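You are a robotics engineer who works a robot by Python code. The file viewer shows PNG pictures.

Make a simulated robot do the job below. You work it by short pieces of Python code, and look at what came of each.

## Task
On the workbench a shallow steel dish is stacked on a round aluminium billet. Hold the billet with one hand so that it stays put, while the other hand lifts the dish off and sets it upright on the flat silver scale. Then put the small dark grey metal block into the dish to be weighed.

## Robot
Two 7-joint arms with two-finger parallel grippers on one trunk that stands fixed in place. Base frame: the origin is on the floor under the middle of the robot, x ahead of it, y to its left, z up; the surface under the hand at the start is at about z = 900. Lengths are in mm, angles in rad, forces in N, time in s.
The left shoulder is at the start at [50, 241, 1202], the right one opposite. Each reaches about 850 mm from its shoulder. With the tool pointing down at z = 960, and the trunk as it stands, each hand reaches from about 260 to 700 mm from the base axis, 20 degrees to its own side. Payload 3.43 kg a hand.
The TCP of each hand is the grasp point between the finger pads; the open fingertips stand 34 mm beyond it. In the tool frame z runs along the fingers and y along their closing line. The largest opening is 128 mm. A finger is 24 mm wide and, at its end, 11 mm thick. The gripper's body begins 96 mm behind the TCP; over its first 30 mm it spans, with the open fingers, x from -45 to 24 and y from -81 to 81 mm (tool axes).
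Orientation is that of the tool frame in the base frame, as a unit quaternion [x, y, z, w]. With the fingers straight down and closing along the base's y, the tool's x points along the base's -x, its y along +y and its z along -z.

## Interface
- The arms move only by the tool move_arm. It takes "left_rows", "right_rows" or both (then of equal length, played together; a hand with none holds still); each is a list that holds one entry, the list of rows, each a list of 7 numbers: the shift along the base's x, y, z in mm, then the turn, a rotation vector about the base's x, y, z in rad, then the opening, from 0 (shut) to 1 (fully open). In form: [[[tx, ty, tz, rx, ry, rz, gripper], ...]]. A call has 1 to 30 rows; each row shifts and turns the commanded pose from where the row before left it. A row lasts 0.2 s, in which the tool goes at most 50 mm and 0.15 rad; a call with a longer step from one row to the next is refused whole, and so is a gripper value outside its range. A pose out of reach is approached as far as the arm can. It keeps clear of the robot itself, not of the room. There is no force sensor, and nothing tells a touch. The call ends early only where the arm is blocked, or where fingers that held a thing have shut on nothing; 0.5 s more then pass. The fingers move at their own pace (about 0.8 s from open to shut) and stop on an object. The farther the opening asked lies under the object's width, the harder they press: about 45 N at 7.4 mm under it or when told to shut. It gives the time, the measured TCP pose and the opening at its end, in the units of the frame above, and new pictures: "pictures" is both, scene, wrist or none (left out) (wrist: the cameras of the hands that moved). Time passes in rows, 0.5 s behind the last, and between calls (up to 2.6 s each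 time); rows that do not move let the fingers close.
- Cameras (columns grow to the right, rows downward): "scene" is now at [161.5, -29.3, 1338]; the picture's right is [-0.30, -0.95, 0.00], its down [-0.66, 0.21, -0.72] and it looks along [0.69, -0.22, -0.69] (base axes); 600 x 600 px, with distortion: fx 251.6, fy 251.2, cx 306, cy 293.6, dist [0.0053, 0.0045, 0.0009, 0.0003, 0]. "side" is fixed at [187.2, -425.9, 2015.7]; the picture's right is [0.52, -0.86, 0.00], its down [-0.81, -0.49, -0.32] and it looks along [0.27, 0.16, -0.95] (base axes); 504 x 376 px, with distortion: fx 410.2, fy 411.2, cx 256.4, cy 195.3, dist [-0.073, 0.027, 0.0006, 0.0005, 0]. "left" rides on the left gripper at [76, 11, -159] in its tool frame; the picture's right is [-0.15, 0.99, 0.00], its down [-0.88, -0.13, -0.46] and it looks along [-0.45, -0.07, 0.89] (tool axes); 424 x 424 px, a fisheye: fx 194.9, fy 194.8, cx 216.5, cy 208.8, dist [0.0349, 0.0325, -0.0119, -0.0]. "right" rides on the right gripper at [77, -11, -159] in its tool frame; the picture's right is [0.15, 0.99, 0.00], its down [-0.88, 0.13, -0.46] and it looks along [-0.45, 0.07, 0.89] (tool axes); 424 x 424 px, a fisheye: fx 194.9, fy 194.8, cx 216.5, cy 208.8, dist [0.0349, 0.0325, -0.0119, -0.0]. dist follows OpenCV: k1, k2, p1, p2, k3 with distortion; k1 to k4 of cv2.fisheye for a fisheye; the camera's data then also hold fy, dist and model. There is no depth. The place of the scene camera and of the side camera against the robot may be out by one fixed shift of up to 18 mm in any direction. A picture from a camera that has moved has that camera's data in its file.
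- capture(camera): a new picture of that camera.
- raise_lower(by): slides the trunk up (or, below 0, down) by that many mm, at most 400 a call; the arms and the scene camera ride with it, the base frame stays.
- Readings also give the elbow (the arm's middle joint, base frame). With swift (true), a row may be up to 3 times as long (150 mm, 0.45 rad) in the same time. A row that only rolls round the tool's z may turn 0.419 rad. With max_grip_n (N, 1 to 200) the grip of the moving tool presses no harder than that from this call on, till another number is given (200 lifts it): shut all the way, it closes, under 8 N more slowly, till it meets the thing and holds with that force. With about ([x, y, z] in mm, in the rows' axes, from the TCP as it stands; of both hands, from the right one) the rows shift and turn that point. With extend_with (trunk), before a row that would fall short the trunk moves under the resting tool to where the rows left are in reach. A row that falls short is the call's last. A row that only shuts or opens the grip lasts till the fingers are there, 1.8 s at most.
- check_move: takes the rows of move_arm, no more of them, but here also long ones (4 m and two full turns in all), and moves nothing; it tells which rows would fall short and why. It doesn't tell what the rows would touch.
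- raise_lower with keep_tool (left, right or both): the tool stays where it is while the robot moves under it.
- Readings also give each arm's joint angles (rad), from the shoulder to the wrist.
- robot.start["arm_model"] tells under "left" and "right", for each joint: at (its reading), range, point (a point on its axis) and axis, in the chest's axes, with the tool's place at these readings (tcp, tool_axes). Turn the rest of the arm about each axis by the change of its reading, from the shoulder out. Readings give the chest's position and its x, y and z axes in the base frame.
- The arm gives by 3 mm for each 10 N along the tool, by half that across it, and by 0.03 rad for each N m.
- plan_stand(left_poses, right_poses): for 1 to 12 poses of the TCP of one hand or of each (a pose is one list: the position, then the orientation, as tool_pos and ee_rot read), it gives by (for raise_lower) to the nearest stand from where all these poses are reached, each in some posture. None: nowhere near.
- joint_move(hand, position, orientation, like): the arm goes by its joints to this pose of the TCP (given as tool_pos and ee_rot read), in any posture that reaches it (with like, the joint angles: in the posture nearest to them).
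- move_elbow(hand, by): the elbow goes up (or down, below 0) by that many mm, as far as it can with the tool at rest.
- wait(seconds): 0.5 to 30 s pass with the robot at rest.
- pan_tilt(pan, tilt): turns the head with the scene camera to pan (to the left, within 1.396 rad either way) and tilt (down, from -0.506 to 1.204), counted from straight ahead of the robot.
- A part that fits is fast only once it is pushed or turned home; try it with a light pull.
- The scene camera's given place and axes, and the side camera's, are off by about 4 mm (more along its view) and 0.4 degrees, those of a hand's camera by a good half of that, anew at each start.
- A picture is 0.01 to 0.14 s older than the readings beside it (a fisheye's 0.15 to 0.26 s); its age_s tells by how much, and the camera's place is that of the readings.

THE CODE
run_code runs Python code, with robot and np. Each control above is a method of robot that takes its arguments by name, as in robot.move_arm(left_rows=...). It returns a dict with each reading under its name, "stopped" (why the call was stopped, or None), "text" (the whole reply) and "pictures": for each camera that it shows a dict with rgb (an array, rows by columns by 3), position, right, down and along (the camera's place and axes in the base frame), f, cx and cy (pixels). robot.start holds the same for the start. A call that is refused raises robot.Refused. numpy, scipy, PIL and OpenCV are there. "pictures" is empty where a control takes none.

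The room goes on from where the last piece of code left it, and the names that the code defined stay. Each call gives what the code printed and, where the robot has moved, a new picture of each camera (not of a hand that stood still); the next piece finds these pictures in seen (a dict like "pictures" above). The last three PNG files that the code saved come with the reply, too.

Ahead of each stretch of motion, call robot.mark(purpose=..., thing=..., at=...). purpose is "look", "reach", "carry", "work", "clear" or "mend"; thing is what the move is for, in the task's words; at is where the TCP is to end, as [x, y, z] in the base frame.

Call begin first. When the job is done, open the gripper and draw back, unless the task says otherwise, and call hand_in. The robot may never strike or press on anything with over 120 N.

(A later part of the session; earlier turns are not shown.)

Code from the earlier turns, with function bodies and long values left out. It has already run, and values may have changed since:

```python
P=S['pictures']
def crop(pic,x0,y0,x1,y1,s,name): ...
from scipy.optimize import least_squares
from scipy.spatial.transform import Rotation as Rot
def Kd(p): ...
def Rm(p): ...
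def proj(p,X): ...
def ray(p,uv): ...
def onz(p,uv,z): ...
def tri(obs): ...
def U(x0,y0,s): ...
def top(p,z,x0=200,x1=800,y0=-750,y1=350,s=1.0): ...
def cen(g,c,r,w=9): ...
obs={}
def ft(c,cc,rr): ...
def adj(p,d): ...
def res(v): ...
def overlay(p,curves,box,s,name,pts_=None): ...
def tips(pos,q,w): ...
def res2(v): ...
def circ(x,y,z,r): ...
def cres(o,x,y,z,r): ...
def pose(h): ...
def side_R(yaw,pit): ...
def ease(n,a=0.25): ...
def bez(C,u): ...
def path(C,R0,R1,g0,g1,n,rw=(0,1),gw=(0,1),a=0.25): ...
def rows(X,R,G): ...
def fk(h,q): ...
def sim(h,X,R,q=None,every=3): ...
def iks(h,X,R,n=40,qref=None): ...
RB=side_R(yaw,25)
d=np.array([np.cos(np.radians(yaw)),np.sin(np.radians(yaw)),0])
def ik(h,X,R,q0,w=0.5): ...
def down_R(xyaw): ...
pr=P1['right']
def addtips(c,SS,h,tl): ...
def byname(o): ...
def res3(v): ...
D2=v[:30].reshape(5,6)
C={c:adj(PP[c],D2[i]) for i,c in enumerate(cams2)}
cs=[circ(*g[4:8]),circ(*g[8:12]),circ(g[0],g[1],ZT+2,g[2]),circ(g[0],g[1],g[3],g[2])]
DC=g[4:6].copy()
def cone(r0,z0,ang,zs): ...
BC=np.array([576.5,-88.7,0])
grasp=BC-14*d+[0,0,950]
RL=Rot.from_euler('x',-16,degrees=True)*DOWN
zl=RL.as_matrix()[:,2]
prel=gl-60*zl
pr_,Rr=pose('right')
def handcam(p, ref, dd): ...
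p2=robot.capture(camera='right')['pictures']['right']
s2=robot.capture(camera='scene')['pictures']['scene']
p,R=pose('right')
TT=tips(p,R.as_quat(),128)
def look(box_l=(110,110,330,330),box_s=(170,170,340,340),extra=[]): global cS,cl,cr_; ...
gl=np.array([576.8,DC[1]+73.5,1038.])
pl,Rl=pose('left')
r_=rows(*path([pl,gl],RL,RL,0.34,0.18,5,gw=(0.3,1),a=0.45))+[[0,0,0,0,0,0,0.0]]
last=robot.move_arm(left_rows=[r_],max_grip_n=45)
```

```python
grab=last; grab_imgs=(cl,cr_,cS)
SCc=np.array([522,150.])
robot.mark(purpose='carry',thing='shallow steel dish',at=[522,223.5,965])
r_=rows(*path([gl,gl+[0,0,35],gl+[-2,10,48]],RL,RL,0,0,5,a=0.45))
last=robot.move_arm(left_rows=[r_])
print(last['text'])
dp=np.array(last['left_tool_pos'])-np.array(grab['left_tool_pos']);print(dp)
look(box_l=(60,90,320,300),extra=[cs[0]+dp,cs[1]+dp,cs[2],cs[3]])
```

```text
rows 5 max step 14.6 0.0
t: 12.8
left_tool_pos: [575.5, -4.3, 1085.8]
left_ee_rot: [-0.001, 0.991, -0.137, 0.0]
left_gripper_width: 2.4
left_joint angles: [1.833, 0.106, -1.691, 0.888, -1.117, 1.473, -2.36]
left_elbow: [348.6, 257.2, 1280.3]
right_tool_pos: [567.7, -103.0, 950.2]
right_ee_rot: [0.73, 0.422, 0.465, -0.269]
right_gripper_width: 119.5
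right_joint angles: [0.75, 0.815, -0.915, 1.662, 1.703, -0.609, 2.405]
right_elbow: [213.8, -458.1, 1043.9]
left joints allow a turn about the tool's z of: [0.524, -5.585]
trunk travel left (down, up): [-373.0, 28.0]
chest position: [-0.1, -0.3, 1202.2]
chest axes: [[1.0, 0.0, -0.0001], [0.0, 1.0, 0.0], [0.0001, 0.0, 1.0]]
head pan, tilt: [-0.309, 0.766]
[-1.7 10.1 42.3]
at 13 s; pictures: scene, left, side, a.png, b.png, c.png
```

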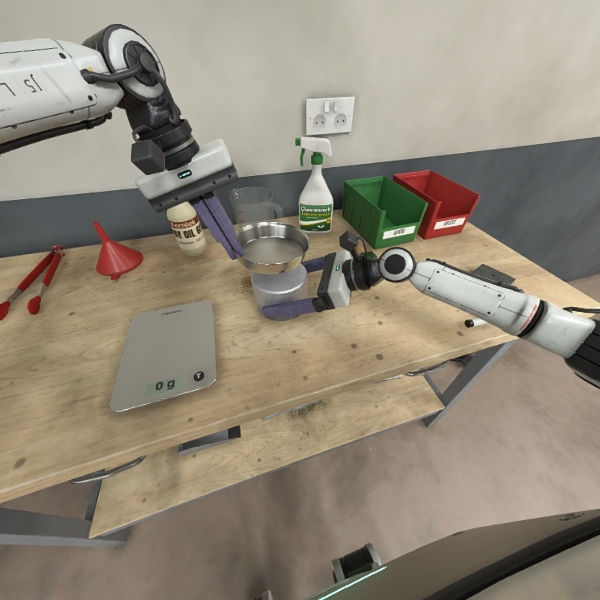

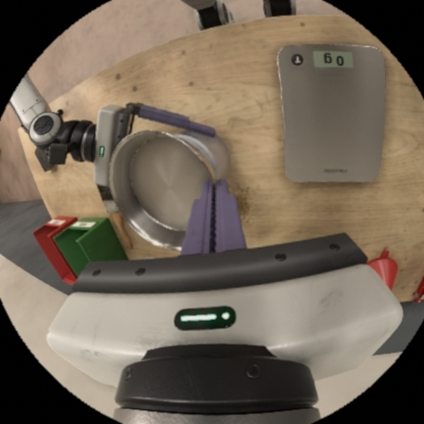

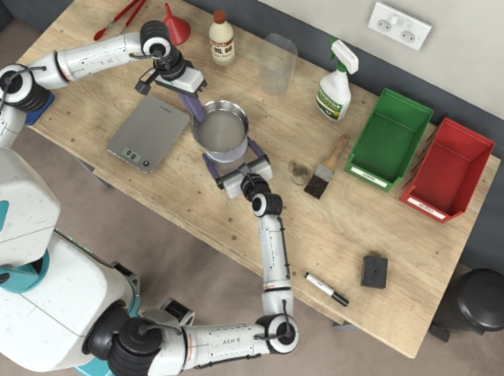

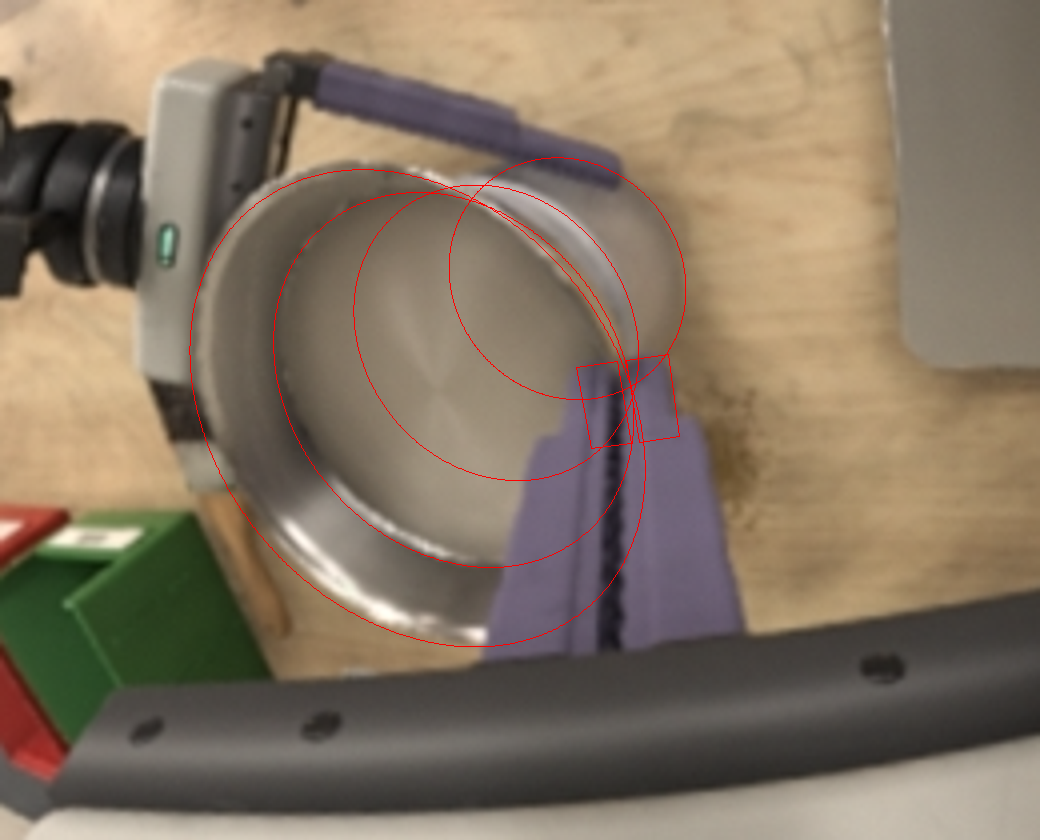

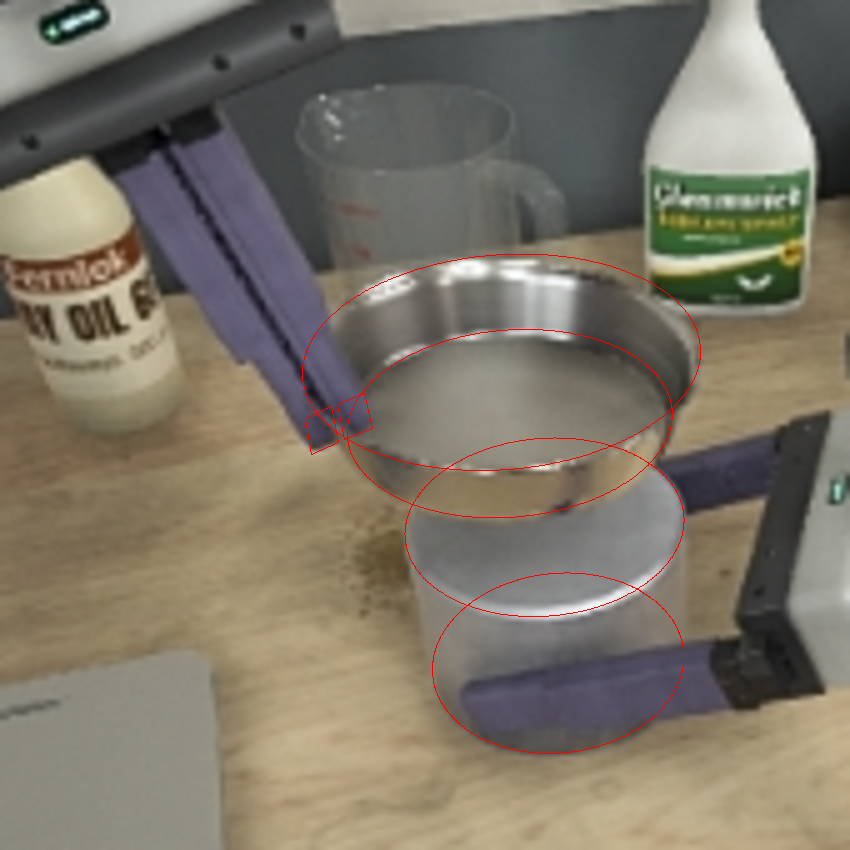

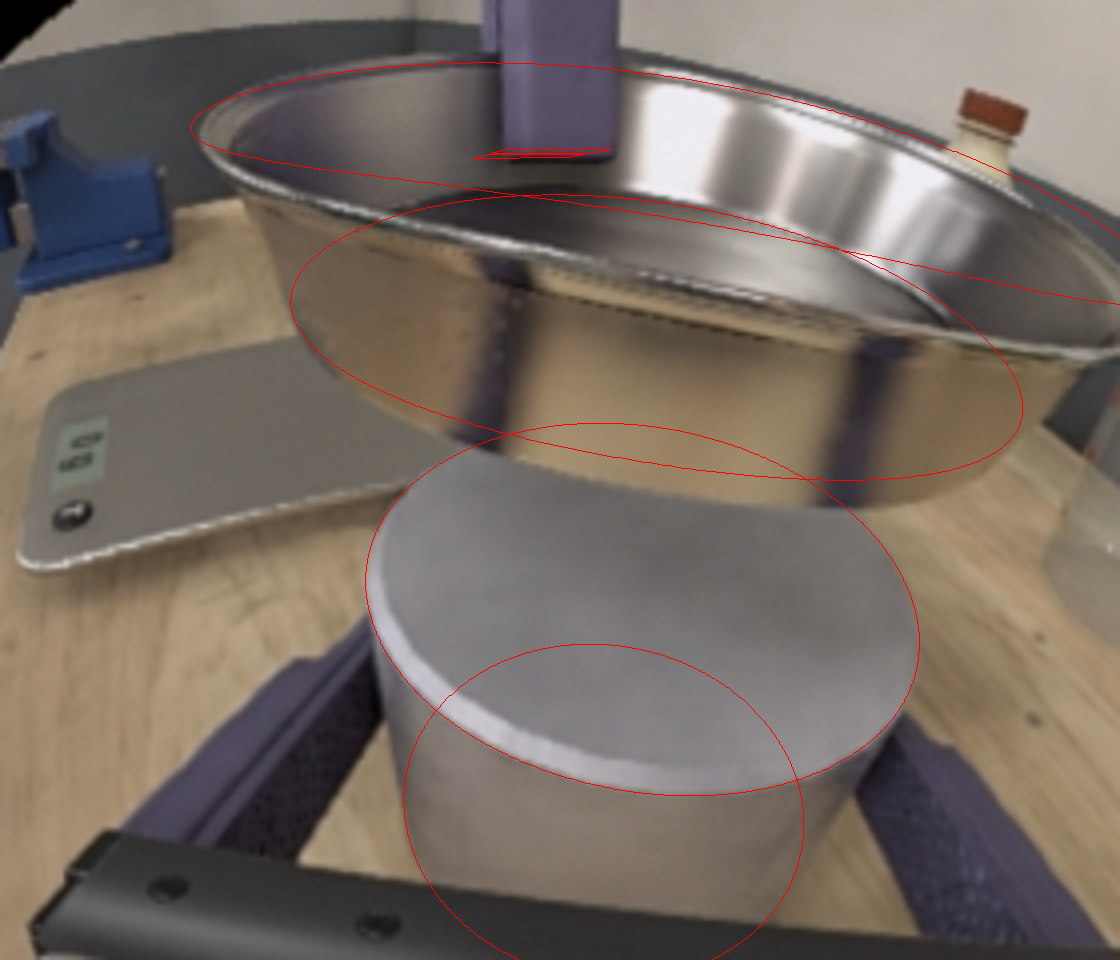

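```python
A_,B_,C_=U(60,90,4),U(170,170,5),U(60,20,4)
ro=[(cr_,[C_(*p) for p in[(199,135),(250,88),(370,58),(700,70),(860,118),(1030,200),(1000,358),(850,328),(680,288),(500,246),(330,206)]]),
(cS,[B_(*p) for p in[(390,280),(500,256),(600,268),(670,310),(699,368),(672,425),(600,462),(490,473),(400,460)]]),
(cl,[A_(*p) for p in[(196,330),(225,222),(290,175),(360,162),(450,188),(540,260),(222,465),(290,565),(380,625),(470,645)]])]
def fitrim(ro,x0):
    def f(v):
        n=Rot.from_rotvec([v[3],v[4],0]).apply([0,0,1.]); cc=Rot.from_rotvec([v[3],v[4],0]).apply(circ(0,0,0,74))+v[:3]; r=[]
        for p,uv in ro:
            q=proj(p,cc)
            for u in uv:
                i=np.argmin(np.linalg.norm(q[:-1]-u,axis=1)); t=q[i+1]-q[i]; t/=np.linalg.norm(t); e=u-q[i]; r.append(t[0]*e[1]-t[1]*e[0])
        return r
    s=least_squares(f,x0,x_scale=[1,1,1,.01,.01]); print('centre',s.x[:3],'tilt deg',np.degrees(s.x[3:]),'rms',np.sqrt(np.mean(s.fun**2))); return s.x
fr=fitrim(ro,[575,-79,1072,0.05,0])
bt=[C_(*p) for p in[(384,570),(400,630),(460,695),(550,742),(680,768),(800,755),(410,490),(470,450)]]
for z in(988,990,992,994): print(z,np.hypot(*(onz(cr_,bt,z)[:,:2]-BC[:2]).T))
crop(cl,270,35,395,195,6,'a.png')
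```

```text
centre [ 574.59  -81.72 1071.53] tilt deg [3.32 0.15] rms 1.2178724806841303
988 [55.72 55.62 55.21 54.91 54.99 55.65 57.44 56.73]
990 [55.58 56.2  56.38 56.39 56.46 56.73 55.96 54.31]
992 [55.55 56.85 57.59 57.87 57.95 57.86 54.61 51.99]
994 [55.62 57.57 58.82 59.36 59.43 59.01 53.39 49.79]
at 13 s; pictures: a.png
```

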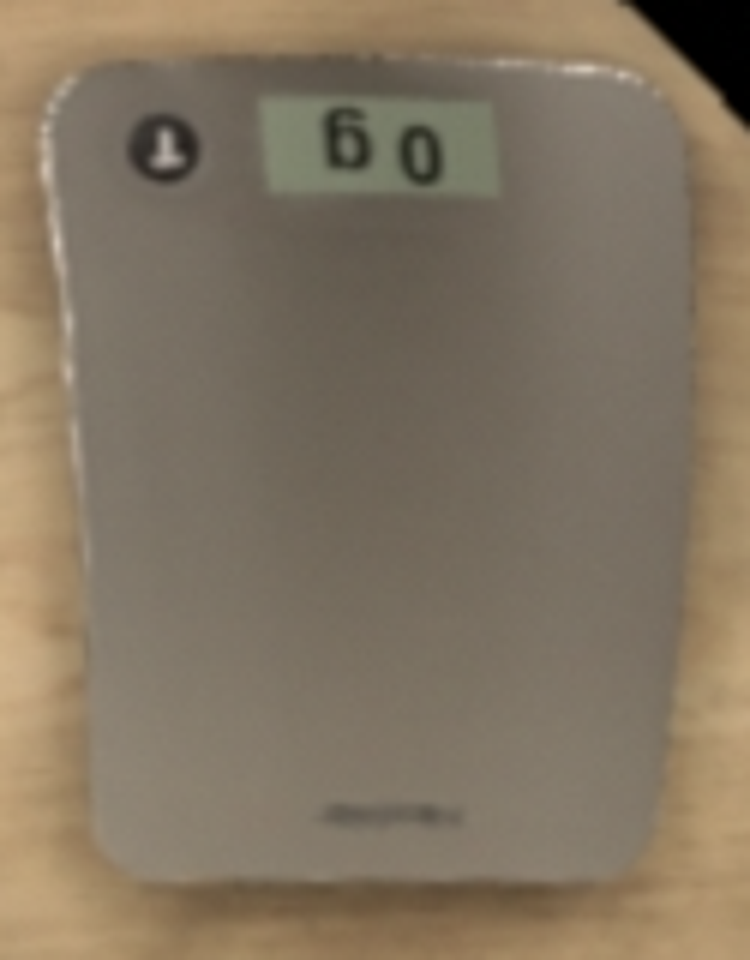

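```python
u=U(270,35,6)
print(tri([(cl,np.array(u(164,149))),(cr_,np.array(C_(72,515))),(C['scene'],obs['T']['scene']),(C['r1'],obs['T']['r1'])]))
print(tri([(cl,np.array(u(421,155))),(cr_,np.array(C_(87,441))),(C['scene'],obs['zero']['scene']),(C['r1'],obs['zero']['r1'])]))
print(tri([(cl,np.array(u(390,815))),(C['side'],obs['logo']['side']),(C['scene'],obs['logo']['scene'])]))
print(onz(cl,[u(380,57),u(380,882),u(78,480),u(690,480),u(380,197)],919))
pl,Rl=pose('left'); fix=Rot.from_rotvec([-np.radians(3.1),0,0]); off=fix.apply(fr[:3]-pl); print('rim centre from TCP',off)
put=np.array([522,150,919+40.5])-off; print(put)
```

```text
(array([425.1 ,  94.72, 918.56]), [array([0.3, 0.5]), array([-0.7, -0. ]), array([ 0.2, -0. ]), array([0.1, 0.1])])
(array([427.37, 159.68, 917.08]), [array([0.3, 0.7]), array([-0.7, -0.3]), array([0.3, 0.2]), array([0.2, 0.1])])
(array([599.52, 149.99, 918.21]), [array([0.3, 0.1]), array([0.1, 0.2]), array([ 0. , -0.1])])
[[401.76 150.88 919.  ]
 [618.76 147.94 919.  ]
 [507.26  64.98 919.  ]
 [505.77 231.67 919.  ]
 [437.6  147.14 919.  ]]
rim centre from TCP [ -0.91 -78.08 -10.06]
[522.91 228.08 969.56]
at 13 s; pictures: none, as the robot has not moved
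```

```python
put=np.array([522,227,969.3]); RL2=fix*RL
robot.mark(purpose='carry',thing='shallow steel dish',at=[float(a) for a in put])
r_=rows(*path([pl,pl+[-20,90,5],put+[0,0,115],put+[0,0,3]],RL,RL2,0,0,15,rw=(0,0.7),a=0.4))+[[0,0,-2,0,0,0,0],[0,0,-1,0,0,0,0]]
last=robot.move_arm(left_rows=[r_]); print(last['text'])
ex=[circ(521,149,959.3,74.3),circ(521,149,929.8,63.5)]
look(box_l=(60,70,320,280),box_s=(90,260,250,420),extra=ex)
crop(cr_,60,70,200,175,8,'c.png')
```

```text
rows 15 max step 27.8 0.007
t: 16.6
left_tool_pos: [522.3, 225.9, 968.2]
left_ee_rot: [0.0, 0.986, -0.167, 0.001]
left_gripper_width: 2.4
left_joint angles: [1.682, 0.852, -1.77, 1.489, -1.206, 1.272, -2.574]
left_elbow: [268.3, 461.6, 1221.8]
right_tool_pos: [567.6, -103.0, 950.2]
right_ee_rot: [0.73, 0.422, 0.465, -0.269]
right_gripper_width: 119.5
right_joint angles: [0.75, 0.815, -0.915, 1.66, 1.703, -0.611, 2.405]
right_elbow: [213.8, -458.1, 1043.9]
left joints allow a turn about the tool's z of: [0.349, -5.76]
trunk travel left (down, up): [-373.0, 28.0]
chest position: [-0.2, -0.2, 1202.4]
chest axes: [[1.0, 0.0, 0.0], [0.0, 1.0, -0.0002], [0.0, 0.0002, 1.0]]
head pan, tilt: [-0.309, 0.766]
at 17 s; pictures: scene, left, side, a.png, b.png, c.png
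```

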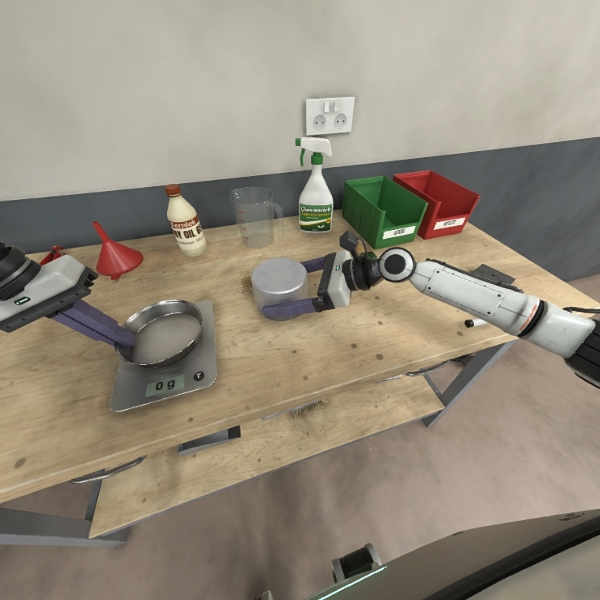

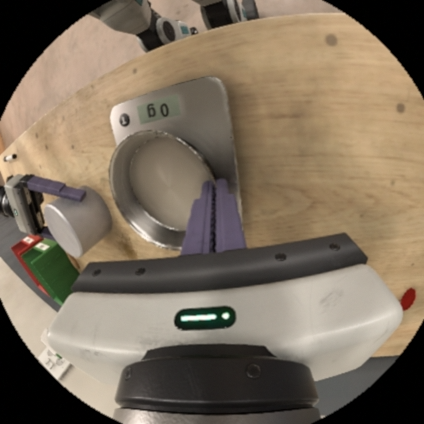

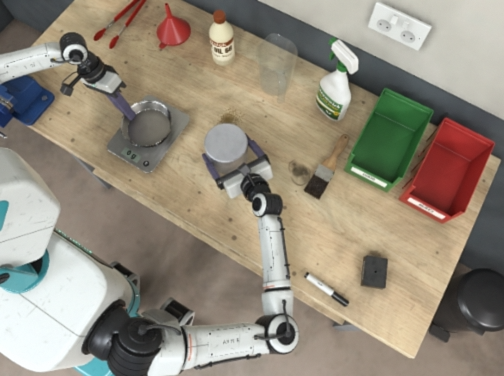

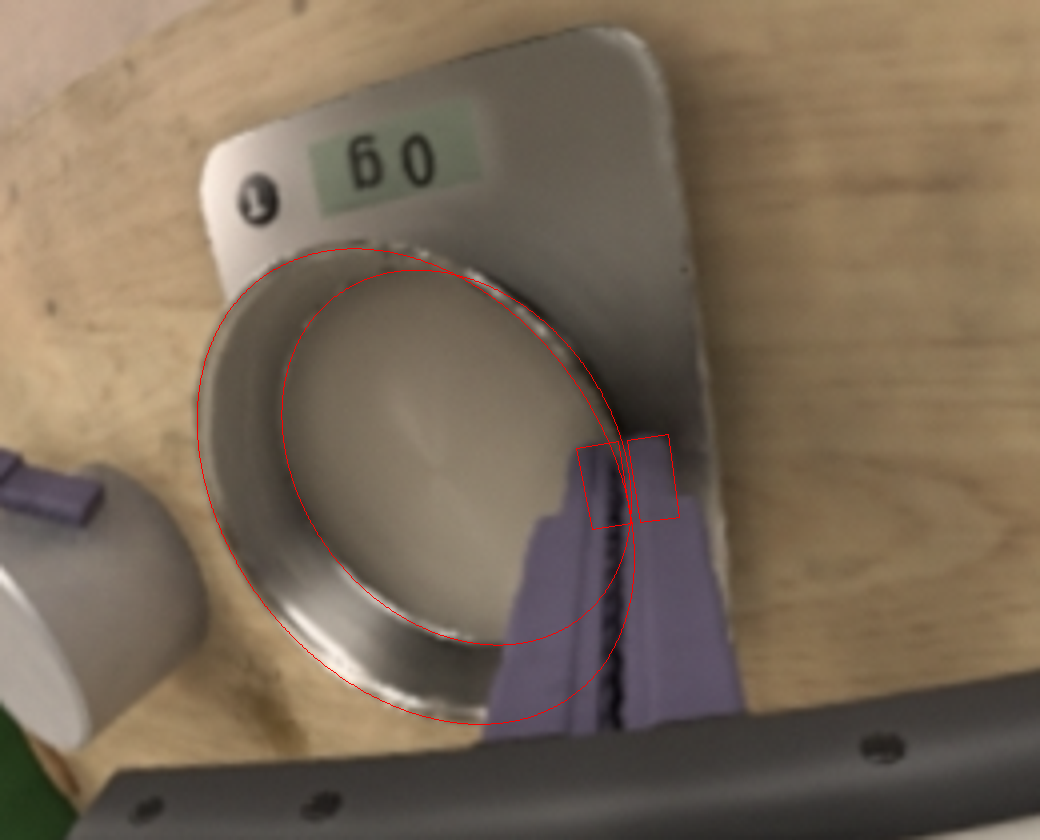

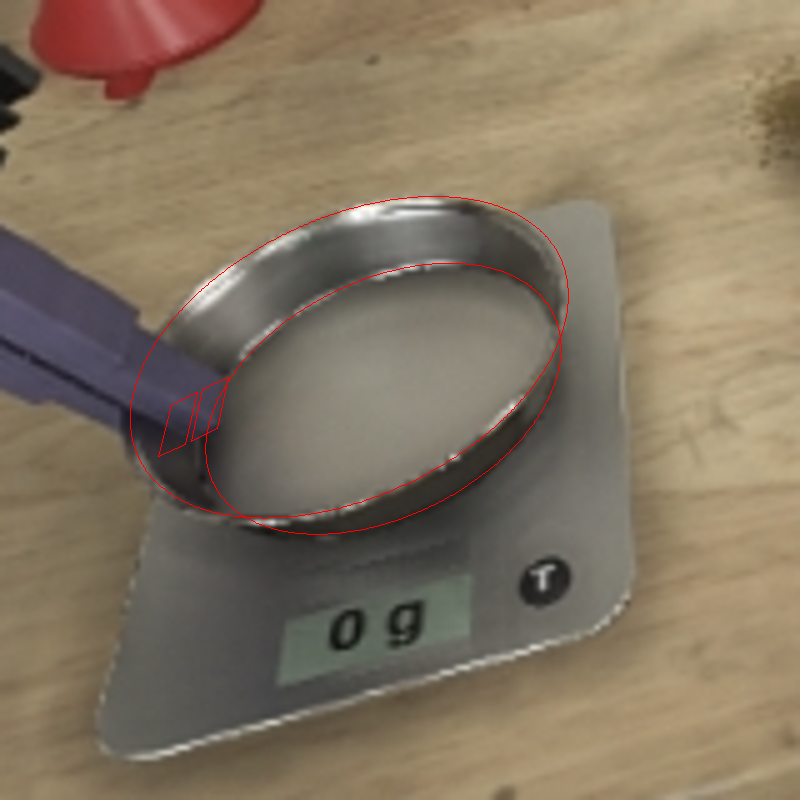

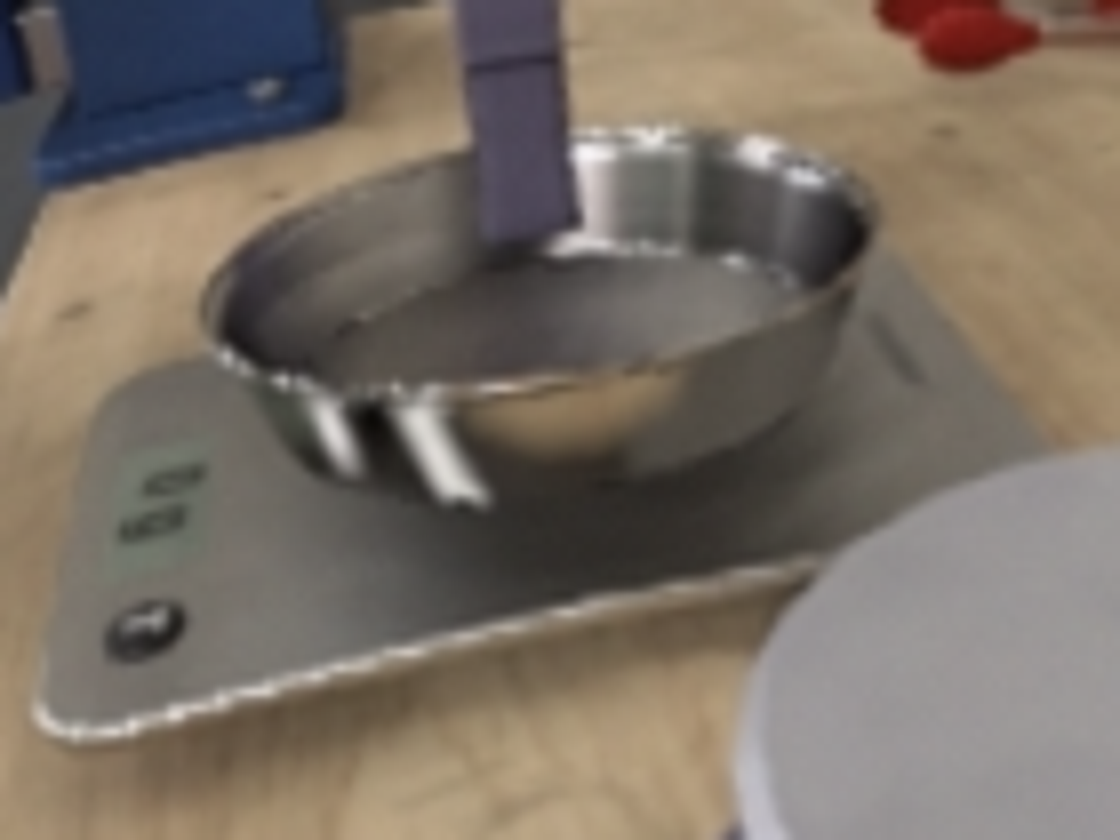

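```python
pw=np.array(grab_imgs[1]['position'])
print(cr_['position'],pw)
# outer bottom edge as seen when lifted (same right-camera pose)
be=[C_(*p) for p in[(305,345),(380,405),(450,440),(560,470),(700,497),(820,508),(920,497),(990,460)]]
Rt=Rot.from_rotvec([fr[3],fr[4],0]); o_=Rt.inv().apply(cr_['position']-fr[:3]); v_=Rt.inv().apply(ray(cr_,be))
for h in(26,29,32,35,38,41):
    X=o_+v_*((-h-o_[2])/v_[:,2])[:,None]; print(h,np.hypot(X[:,0],X[:,1]))
cr2=handcam(robot.capture(camera='right')['pictures']['right'],pr,D2[4]); cS2=adj(robot.capture(camera='scene')['pictures']['scene'],D2[0])
bb=[circ(BC[0],BC[1],989.5,56),circ(BC[0],BC[1],986,59.6)]
overlay(cr2,ex+[circ(521,149,918.5,60)]+bb,(60,70,310,230),5,'a.png')
overlay(cS2,bb+[cs[2]],(235,240,335,330),8,'b.png')
crop(cS2,100,280,230,420,6,'c.png')
```

```text
[ 501.59 -196.96 1088.61] [ 501.69 -196.86 1088.61]
26 [64.39 65.39 66.27 65.73 65.62 65.55 64.33 62.25]
29 [62.84 62.23 62.54 61.57 61.45 61.83 61.53 61.32]
32 [61.88 59.34 58.93 57.43 57.3  58.23 59.09 61.1 ]
35 [61.52 56.75 55.45 53.31 53.18 54.8  57.06 61.59]
38 [61.77 54.5  52.15 49.22 49.07 51.56 55.48 62.77]
41 [62.63 52.66 49.04 45.16 45.   48.54 54.39 64.6 ]
at 17 s; pictures: a.png, b.png, c.png
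```

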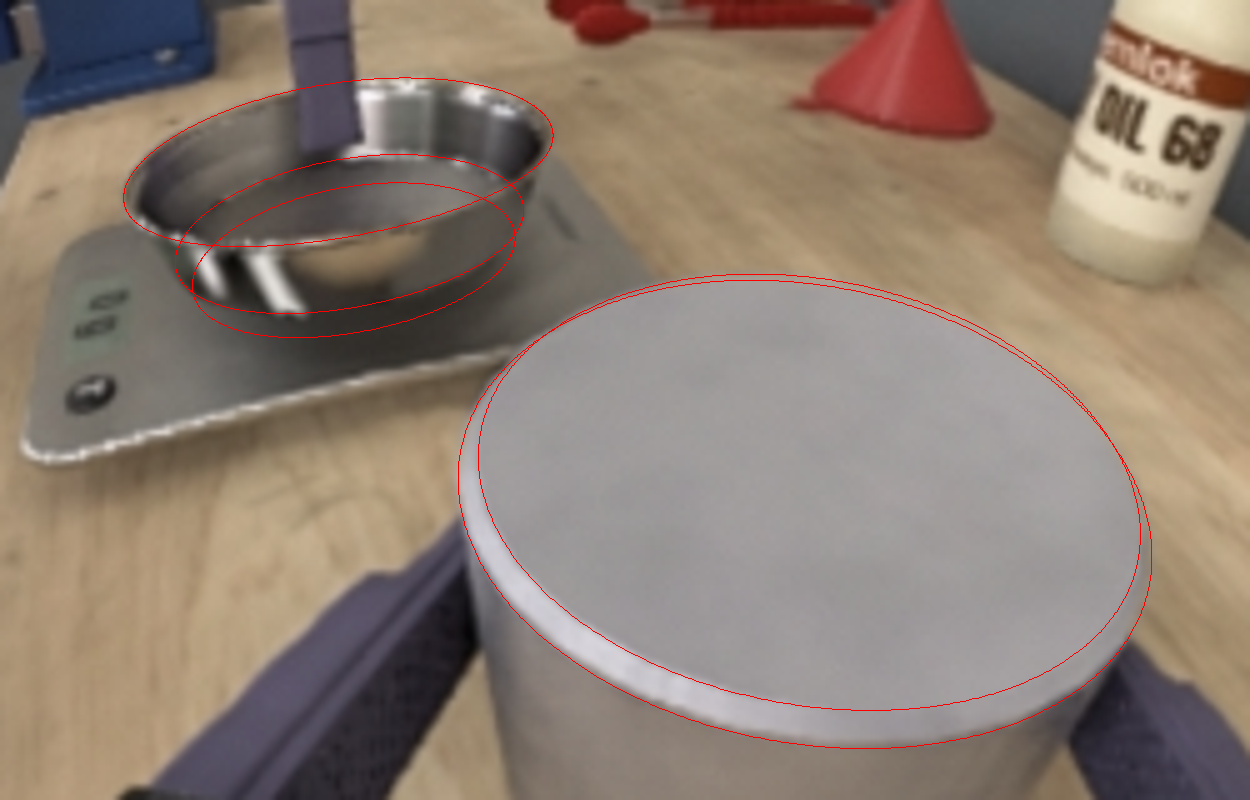

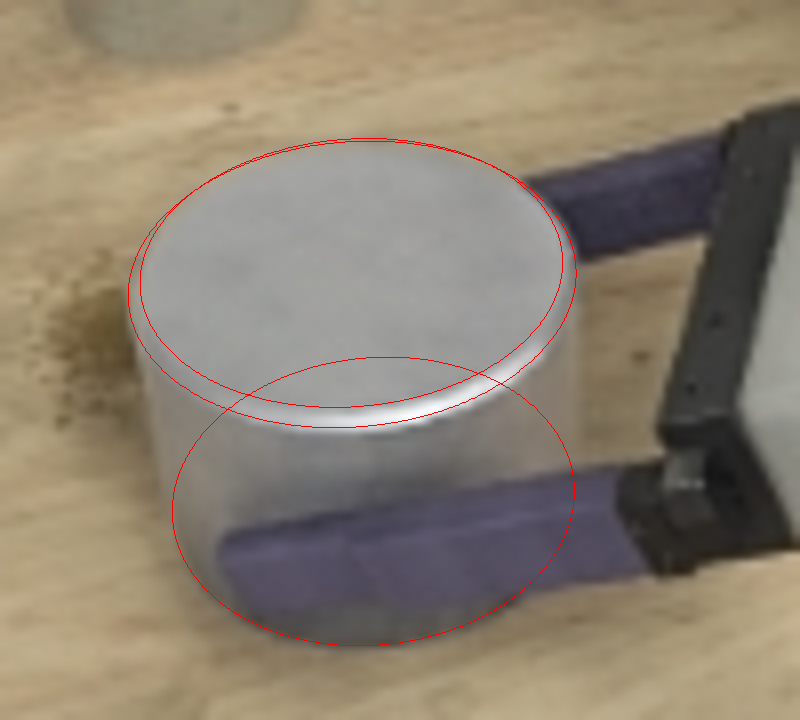

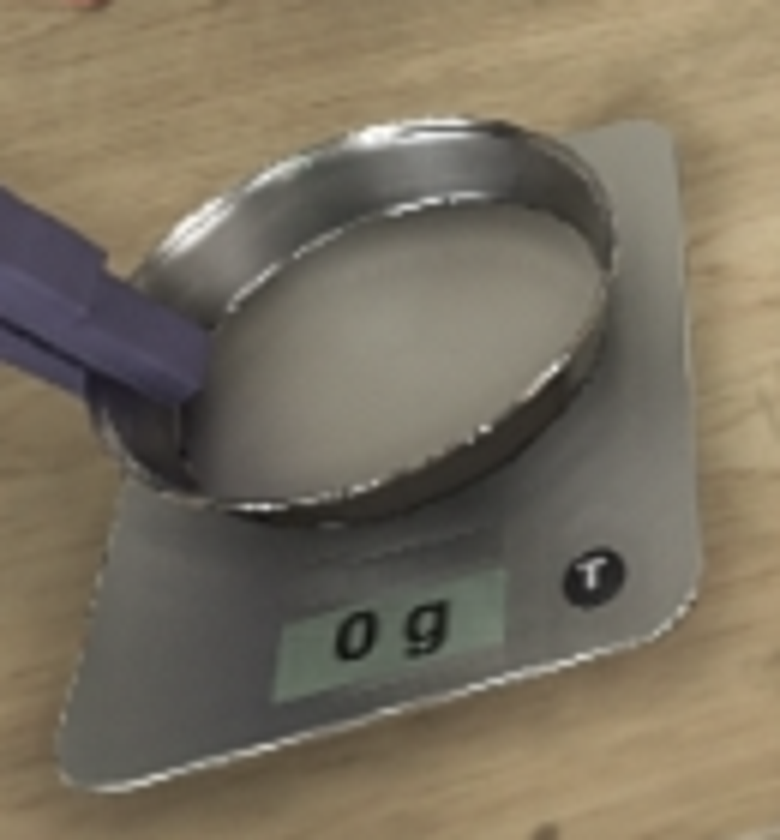

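```python
before=robot.capture(camera='left'); print(before['text'])
bl=before['pictures']['left']
last=robot.move_arm(left_rows=[[[0,0,-1.5,0,0,0,0],[0,0,-1,0,0,0,0]]]); print(last['text'])
look(box_l=(60,70,320,280),box_s=(90,260,250,420),extra=ex)
print(bl['position'],robot.capture(camera='left')['pictures']['left']['position'])
overlay(cr_,ex,(60,70,200,175),8,'c.png')
```

```text
taken
t: 17.1
left_tool_pos: [523.2, 225.0, 968.0]
left_ee_rot: [0.001, 0.986, -0.168, 0.0]
left_gripper_width: 2.4
left_joint angles: [1.679, 0.852, -1.77, 1.487, -1.204, 1.271, -2.58]
left_elbow: [267.4, 461.1, 1218.9]
right_tool_pos: [567.6, -103.0, 950.2]
right_ee_rot: [0.73, 0.422, 0.465, -0.269]
right_gripper_width: 119.5
right_joint angles: [0.75, 0.815, -0.915, 1.66, 1.703, -0.611, 2.405]
right_elbow: [213.8, -458.1, 1043.9]
left joints allow a turn about the tool's z of: [0.349, -5.76]
trunk travel left (down, up): [-373.0, 28.0]
chest position: [-0.3, -0.2, 1202.4]
chest axes: [[1.0, 0.0, 0.0001], [0.0, 1.0, -0.0001], [-0.0001, 0.0001, 1.0]]
head pan, tilt: [-0.309, 0.766]
[ 446.7  288.8 1114.5] [ 447.7  289.5 1113.3]
at 17 s; pictures: scene, side, a.png, b.png, c.png
```

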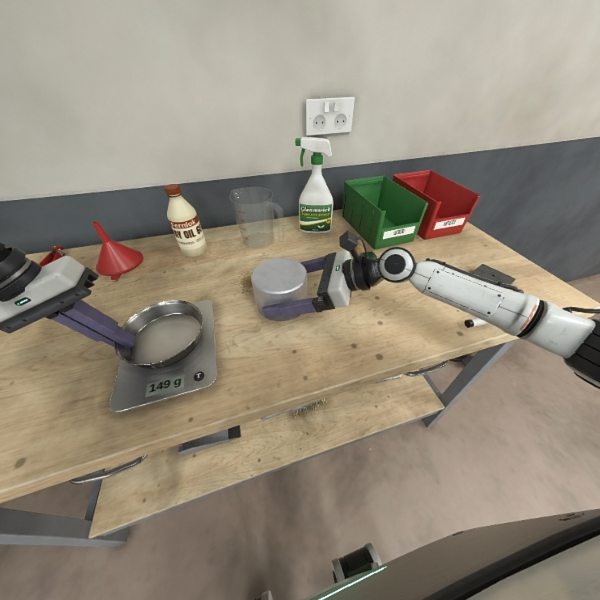

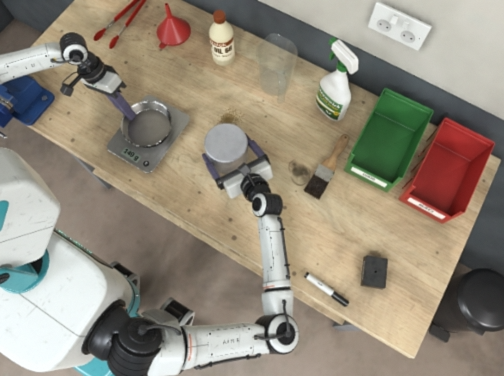

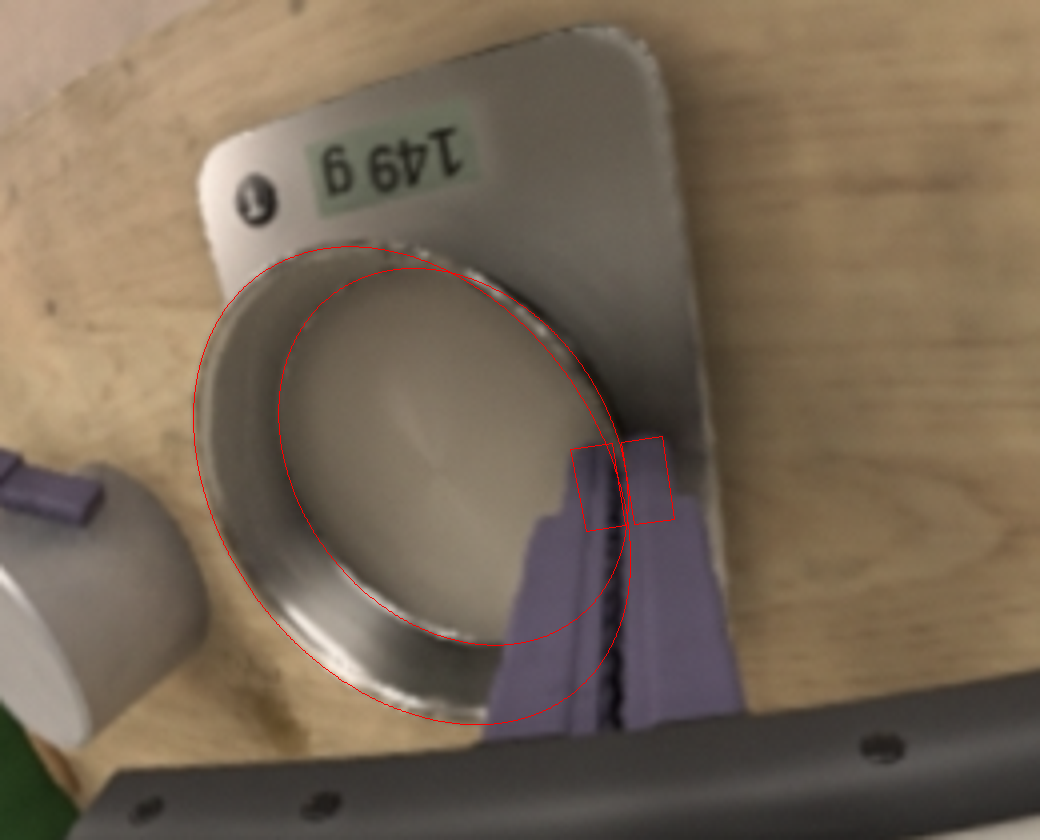

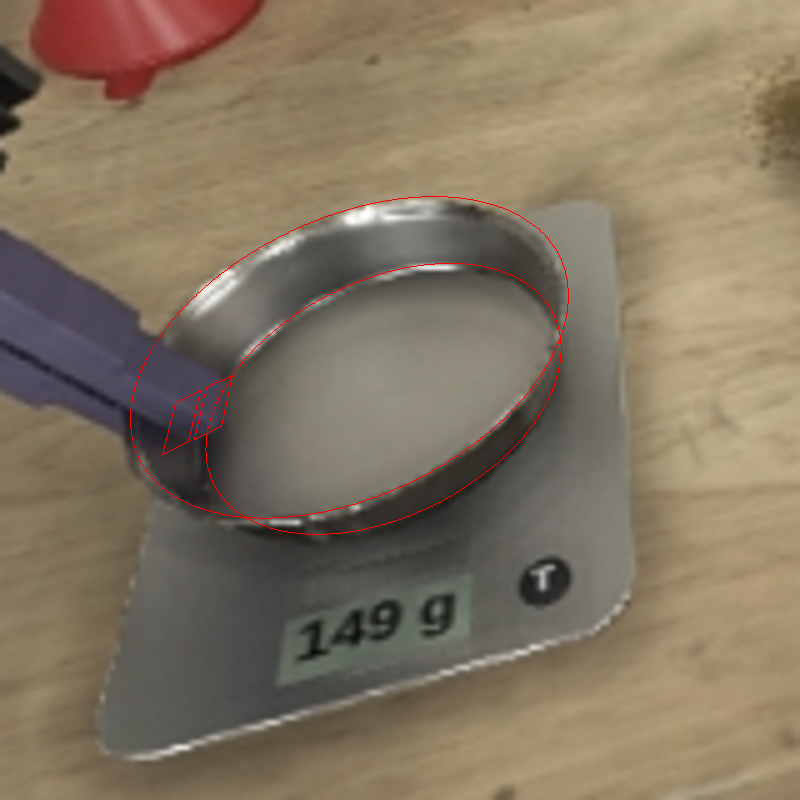

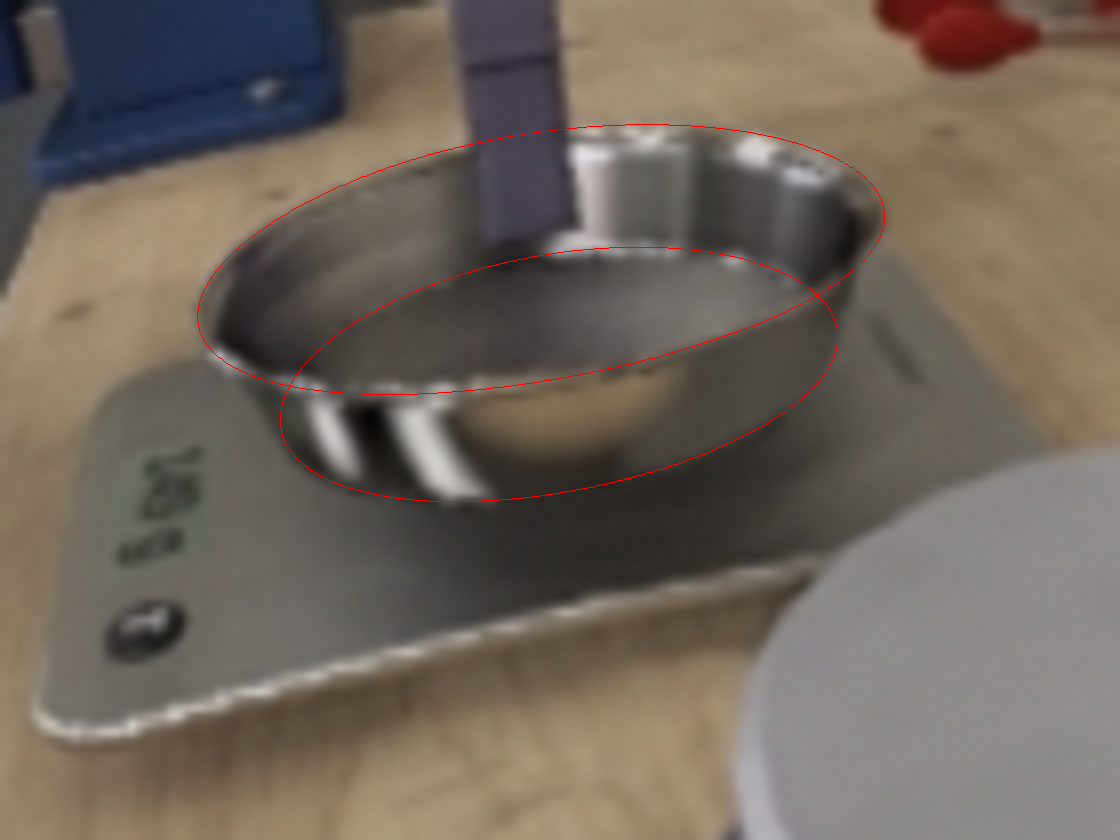

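```python
pl,Rl=pose('left'); z2=RL2.as_matrix()[:,2]; park=np.array([515,345,1095.])
r_=[[0,0,0,0,0,0,0.22],[0,0,0,0,0,0,0.22]]+rows(*path([pl,pl-95*z2,park],RL2,RL2,0.22,0.6,9,gw=(0.45,1),a=0.4))
ck=robot.check_move(left_rows=[r_])['text']; print(ck); assert 'every row' in ck
robot.mark(purpose='clear',thing='shallow steel dish',at=[float(a) for a in park])
last=robot.move_arm(left_rows=[r_]); print(last['text'])
RK=side_R(21,75); zk=RK.as_matrix()[:,2]; gk=np.array([484.1,-607.4,916])-24.7*zk; prek=gk-75*zk
pr_,Rr=pose('right')
toblock=path([pr_,pr_-110*d+[0,0,110],[470,-330,1090],prek-70*zk,prek],RB,RK,1,0.68,18,rw=(0.2,0.95),gw=(0.4,0.9))
print(toblock[0].round())
rb_=rows(*toblock)
RD=side_R(70,75); zd=RD.as_matrix()[:,2]; gd=np.array([521,149,916+28.5])-24.7*zd
todish=path([gk,gk+[0,0,230],[470,-150,1080],gd+[0,0,230],gd],RK,RD,0,0,11,rw=(0.1,0.8))
print(robot.check_move(right_rows=[rb_+[[*map(float,gk-prek),0,0,0,0.68]]+rows(*todish)])['text'])
q=sim('right',*toblock[:2]); q=sim('right',*todish[:2],q=q,every=1)
```

```text
rows 9 max step 28.1 0.0
every row is in reach
t: 20.4
left_tool_pos: [513.7, 347.4, 1094.9]
left_ee_rot: [0.0, 0.986, -0.168, 0.001]
left_gripper_width: 76.3
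left_joint angles: [1.894, 0.997, -1.696, 1.29, -1.121, 1.653, -2.805]
left_elbow: [226.6, 490.4, 1257.3]
right_tool_pos: [567.6, -103.0, 950.2]
right_ee_rot: [0.73, 0.421, 0.466, -0.269]
right_gripper_width: 119.5
right_joint angles: [0.752, 0.817, -0.915, 1.662, 1.702, -0.611, 2.409]
right_elbow: [211.9, -455.8, 1045.5]
left joints allow a turn about the tool's z of: [0.175, -5.934]
trunk travel left (down, up): [-373.0, 28.0]
chest position: [-0.9, -0.7, 1200.7]
chest axes: [[1.0, 0.0, 0.0001], [0.0, 1.0, 0.0], [-0.0001, 0.0, 1.0]]
head pan, tilt: [-0.309, 0.766]
[[ 568. -103.  950.]
 [ 565. -107.  955.]
 [ 558. -120.  968.]
 [ 548. -141.  987.]
 [ 535. -169. 1008.]
 [ 523. -202. 1026.]
 [ 512. -237. 1040.]
 [ 501. -273. 1051.]
 [ 492. -311. 1059.]
 [ 484. -349. 1064.]
 [ 477. -387. 1067.]
 [ 471. -426. 1068.]
 [ 465. -465. 1067.]
 [ 461. -504. 1064.]
 [ 457. -543. 1058.]
 [ 456. -578. 1048.]
 [ 456. -605. 1034.]
 [ 458. -616. 1019.]
 [ 460. -617. 1012.]]
rows 18 max step 39.4 0.099
rows 11 max step 100.8 0.135
every row is in reach
0 [ 568. -103.  950.] [ 0.76  0.82 -0.92  1.66  1.7  -0.61  2.41] err 0.0 elbow [ 212. -457. 1046.]
3 [ 548. -141.  987.] [ 0.75  0.96 -0.85  1.77  1.79 -0.66  2.42] err 0.0 elbow [ 188. -487. 1070.]
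6 [ 512. -237. 1040.] [ 0.74  1.27 -0.73  1.9   1.95 -0.79  2.49] err 0.1 elbow [ 130. -535. 1135.]
9 [ 484. -349. 1064.] [ 0.81  1.5  -0.68  1.84  1.98 -1.04  2.63] err 0.1 elbow [  85. -550. 1188.]
12 [ 465. -465. 1067.] [ 0.88  1.53 -0.64  1.63  1.87 -1.36  2.67] err 0.1 elbow [  79. -551. 1197.]
15 [ 456. -578. 1048.] [ 1.01  1.4  -0.66  1.31  1.57 -1.63  2.61] err 0.2 elbow [ 111. -546. 1180.]
18 [ 460. -617. 1012.] [ 1.01  1.34 -0.69  1.15  1.47 -1.61  2.52] err 0.0 elbow [ 127. -541. 1170.]
0 [ 478. -610.  940.] [ 0.89  1.28 -0.73  1.11  1.48 -1.44  2.51] err 0.1 elbow [ 137. -535. 1149.]
1 [ 478. -607.  968.] [ 0.95  1.29 -0.72  1.13  1.47 -1.51  2.53] err 0.0 elbow [ 138. -536. 1155.]
2 [ 478. -568. 1032.] [ 1.06  1.3  -0.69  1.28  1.45 -1.67  2.66] err 0.1 elbow [ 140. -537. 1167.]
3 [ 478. -480. 1077.] [ 1.15  1.24 -0.67  1.5   1.48 -1.81  2.81] err 0.1 elbow [ 158. -531. 1169.]
4 [ 480. -382. 1100.] [ 1.23  1.1  -0.7   1.66  1.51 -1.89  2.97] err 0.1 elbow [ 197. -513. 1165.]
5 [ 484. -282. 1111.] [ 2.2   1.02 -1.95  1.72  1.95 -1.42  3.  ] err 5.1 elbow [ 198. -496. 1299.]
6 [ 489. -181. 1117.] [ 2.36  0.71 -2.19  1.72  2.17 -1.2   3.  ] err 0.7 elbow [ 230. -432. 1367.]
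7 [ 496.  -80. 1116.] [ 2.27  0.46 -2.09  1.6   2.23 -1.16  3.  ] err 0.1 elbow [ 274. -363. 1378.]
8 [ 504.   19. 1104.] [ 2.17  0.19 -2.02  1.38  2.26 -1.16  2.94] err 0.2 elbow [ 309. -282. 1366.]
9 [ 514.  108. 1064.] [ 2.04 -0.09 -2.01  1.11  2.26 -1.14  2.94] err 0.2 elbow [ 327. -197. 1332.]
10 [519. 141. 997.] [ 1.9  -0.21 -2.06  1.    2.22 -1.06  2.94] err 0.1 elbow [ 336. -161. 1290.]
11 [519. 143. 968.] [ 1.85 -0.22 -2.09  0.99  2.2  -1.01  2.95] err 0.0 elbow [ 339. -157. 1275.]
at 20 s; pictures: scene, left, side
```

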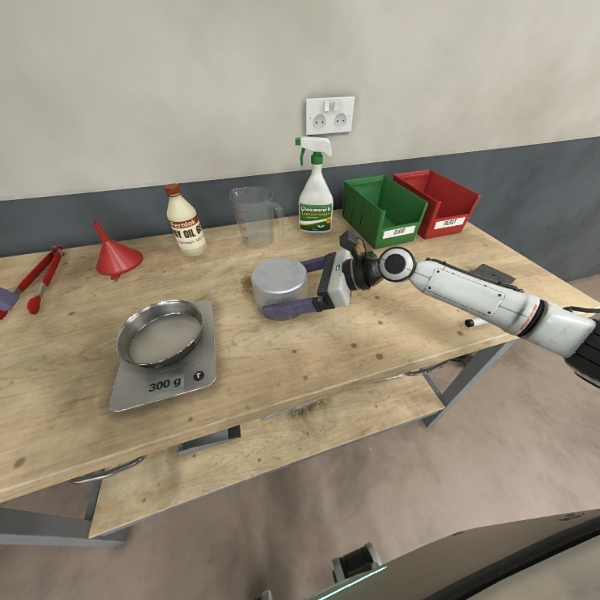

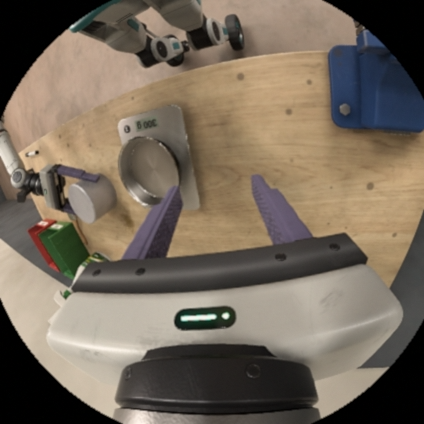

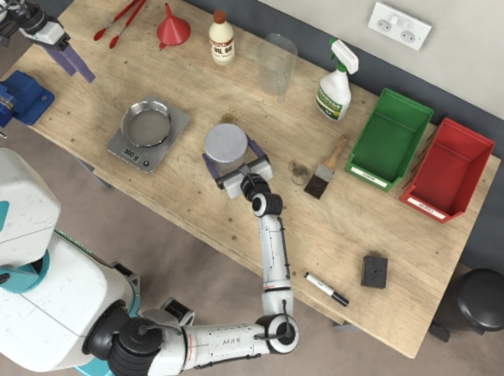

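```python
robot.mark(purpose='clear',thing='round aluminium billet',at=[float(a) for a in pr_])
last=robot.move_arm(right_rows=[[[0,0,0,0,0,0,1.0]]]); print(last['right_gripper_width'],last['right_tool_pos'])
assert last['right_gripper_width']>126
robot.mark(purpose='reach',thing='small dark grey metal block',at=[float(a) for a in gk])
last=robot.move_arm(right_rows=[rb_]); print(last['text'])
def box(cx,cy,yaw,L,Wd,z0,z1):
    Rz=Rot.from_euler('z',yaw,degrees=True); b=np.array([[1,1,0],[1,-1,0],[-1,-1,0],[-1,1,0],[1,1,0]])*[L/2,Wd/2,0]
    return [Rz.apply(b)+[cx,cy,z] for z in(z0,z1)]
def lookr(box_r,box_s,extra):
    global cr_,cS
    cr_=handcam(robot.capture(camera='right')['pictures']['right'],pr,D2[4]); cS=adj(robot.capture(camera='scene')['pictures']['scene'],D2[0])
    p,R=pose('right');TT=tips(p,R.as_quat(),last['right_gripper_width'])
    overlay(cr_,extra+TT,box_r,6,'a.png');overlay(cS,extra+TT,box_s,6,'b.png')
bx=box(484.1,-607.4,21,77.5,58.5,900,925)
lookr((130,100,300,240),(440,210,570,330),bx+tips(gk,RK.as_quat(),87))
```

```text
128.0 [567.8, -103.2, 950.4]
t: 25.0
left_tool_pos: [513.7, 347.2, 1094.5]
left_ee_rot: [0.0, 0.986, -0.166, 0.0]
left_gripper_width: 76.3
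left_joint angles: [1.892, 0.997, -1.696, 1.292, -1.122, 1.651, -2.803]
left_elbow: [226.0, 491.1, 1256.8]
right_tool_pos: [460.6, -617.1, 1011.0]
right_ee_rot: [0.974, 0.184, 0.127, -0.025]
right_gripper_width: 86.8
right_joint angles: [0.986, 1.332, -0.651, 1.145, 1.459, -1.62, 2.51]
right_elbow: [128.9, -539.6, 1168.1]
right joints allow a turn about the tool's z of: [0.349, -5.411]
trunk travel left (down, up): [-373.0, 28.0]
chest position: [-0.1, 0.0, 1201.5]
chest axes: [[1.0, 0.0, 0.0001], [0.0, 1.0, 0.0], [-0.0001, 0.0, 1.0]]
head pan, tilt: [-0.309, 0.766]
at 25 s; pictures: scene, right, side, a.png, b.png
```

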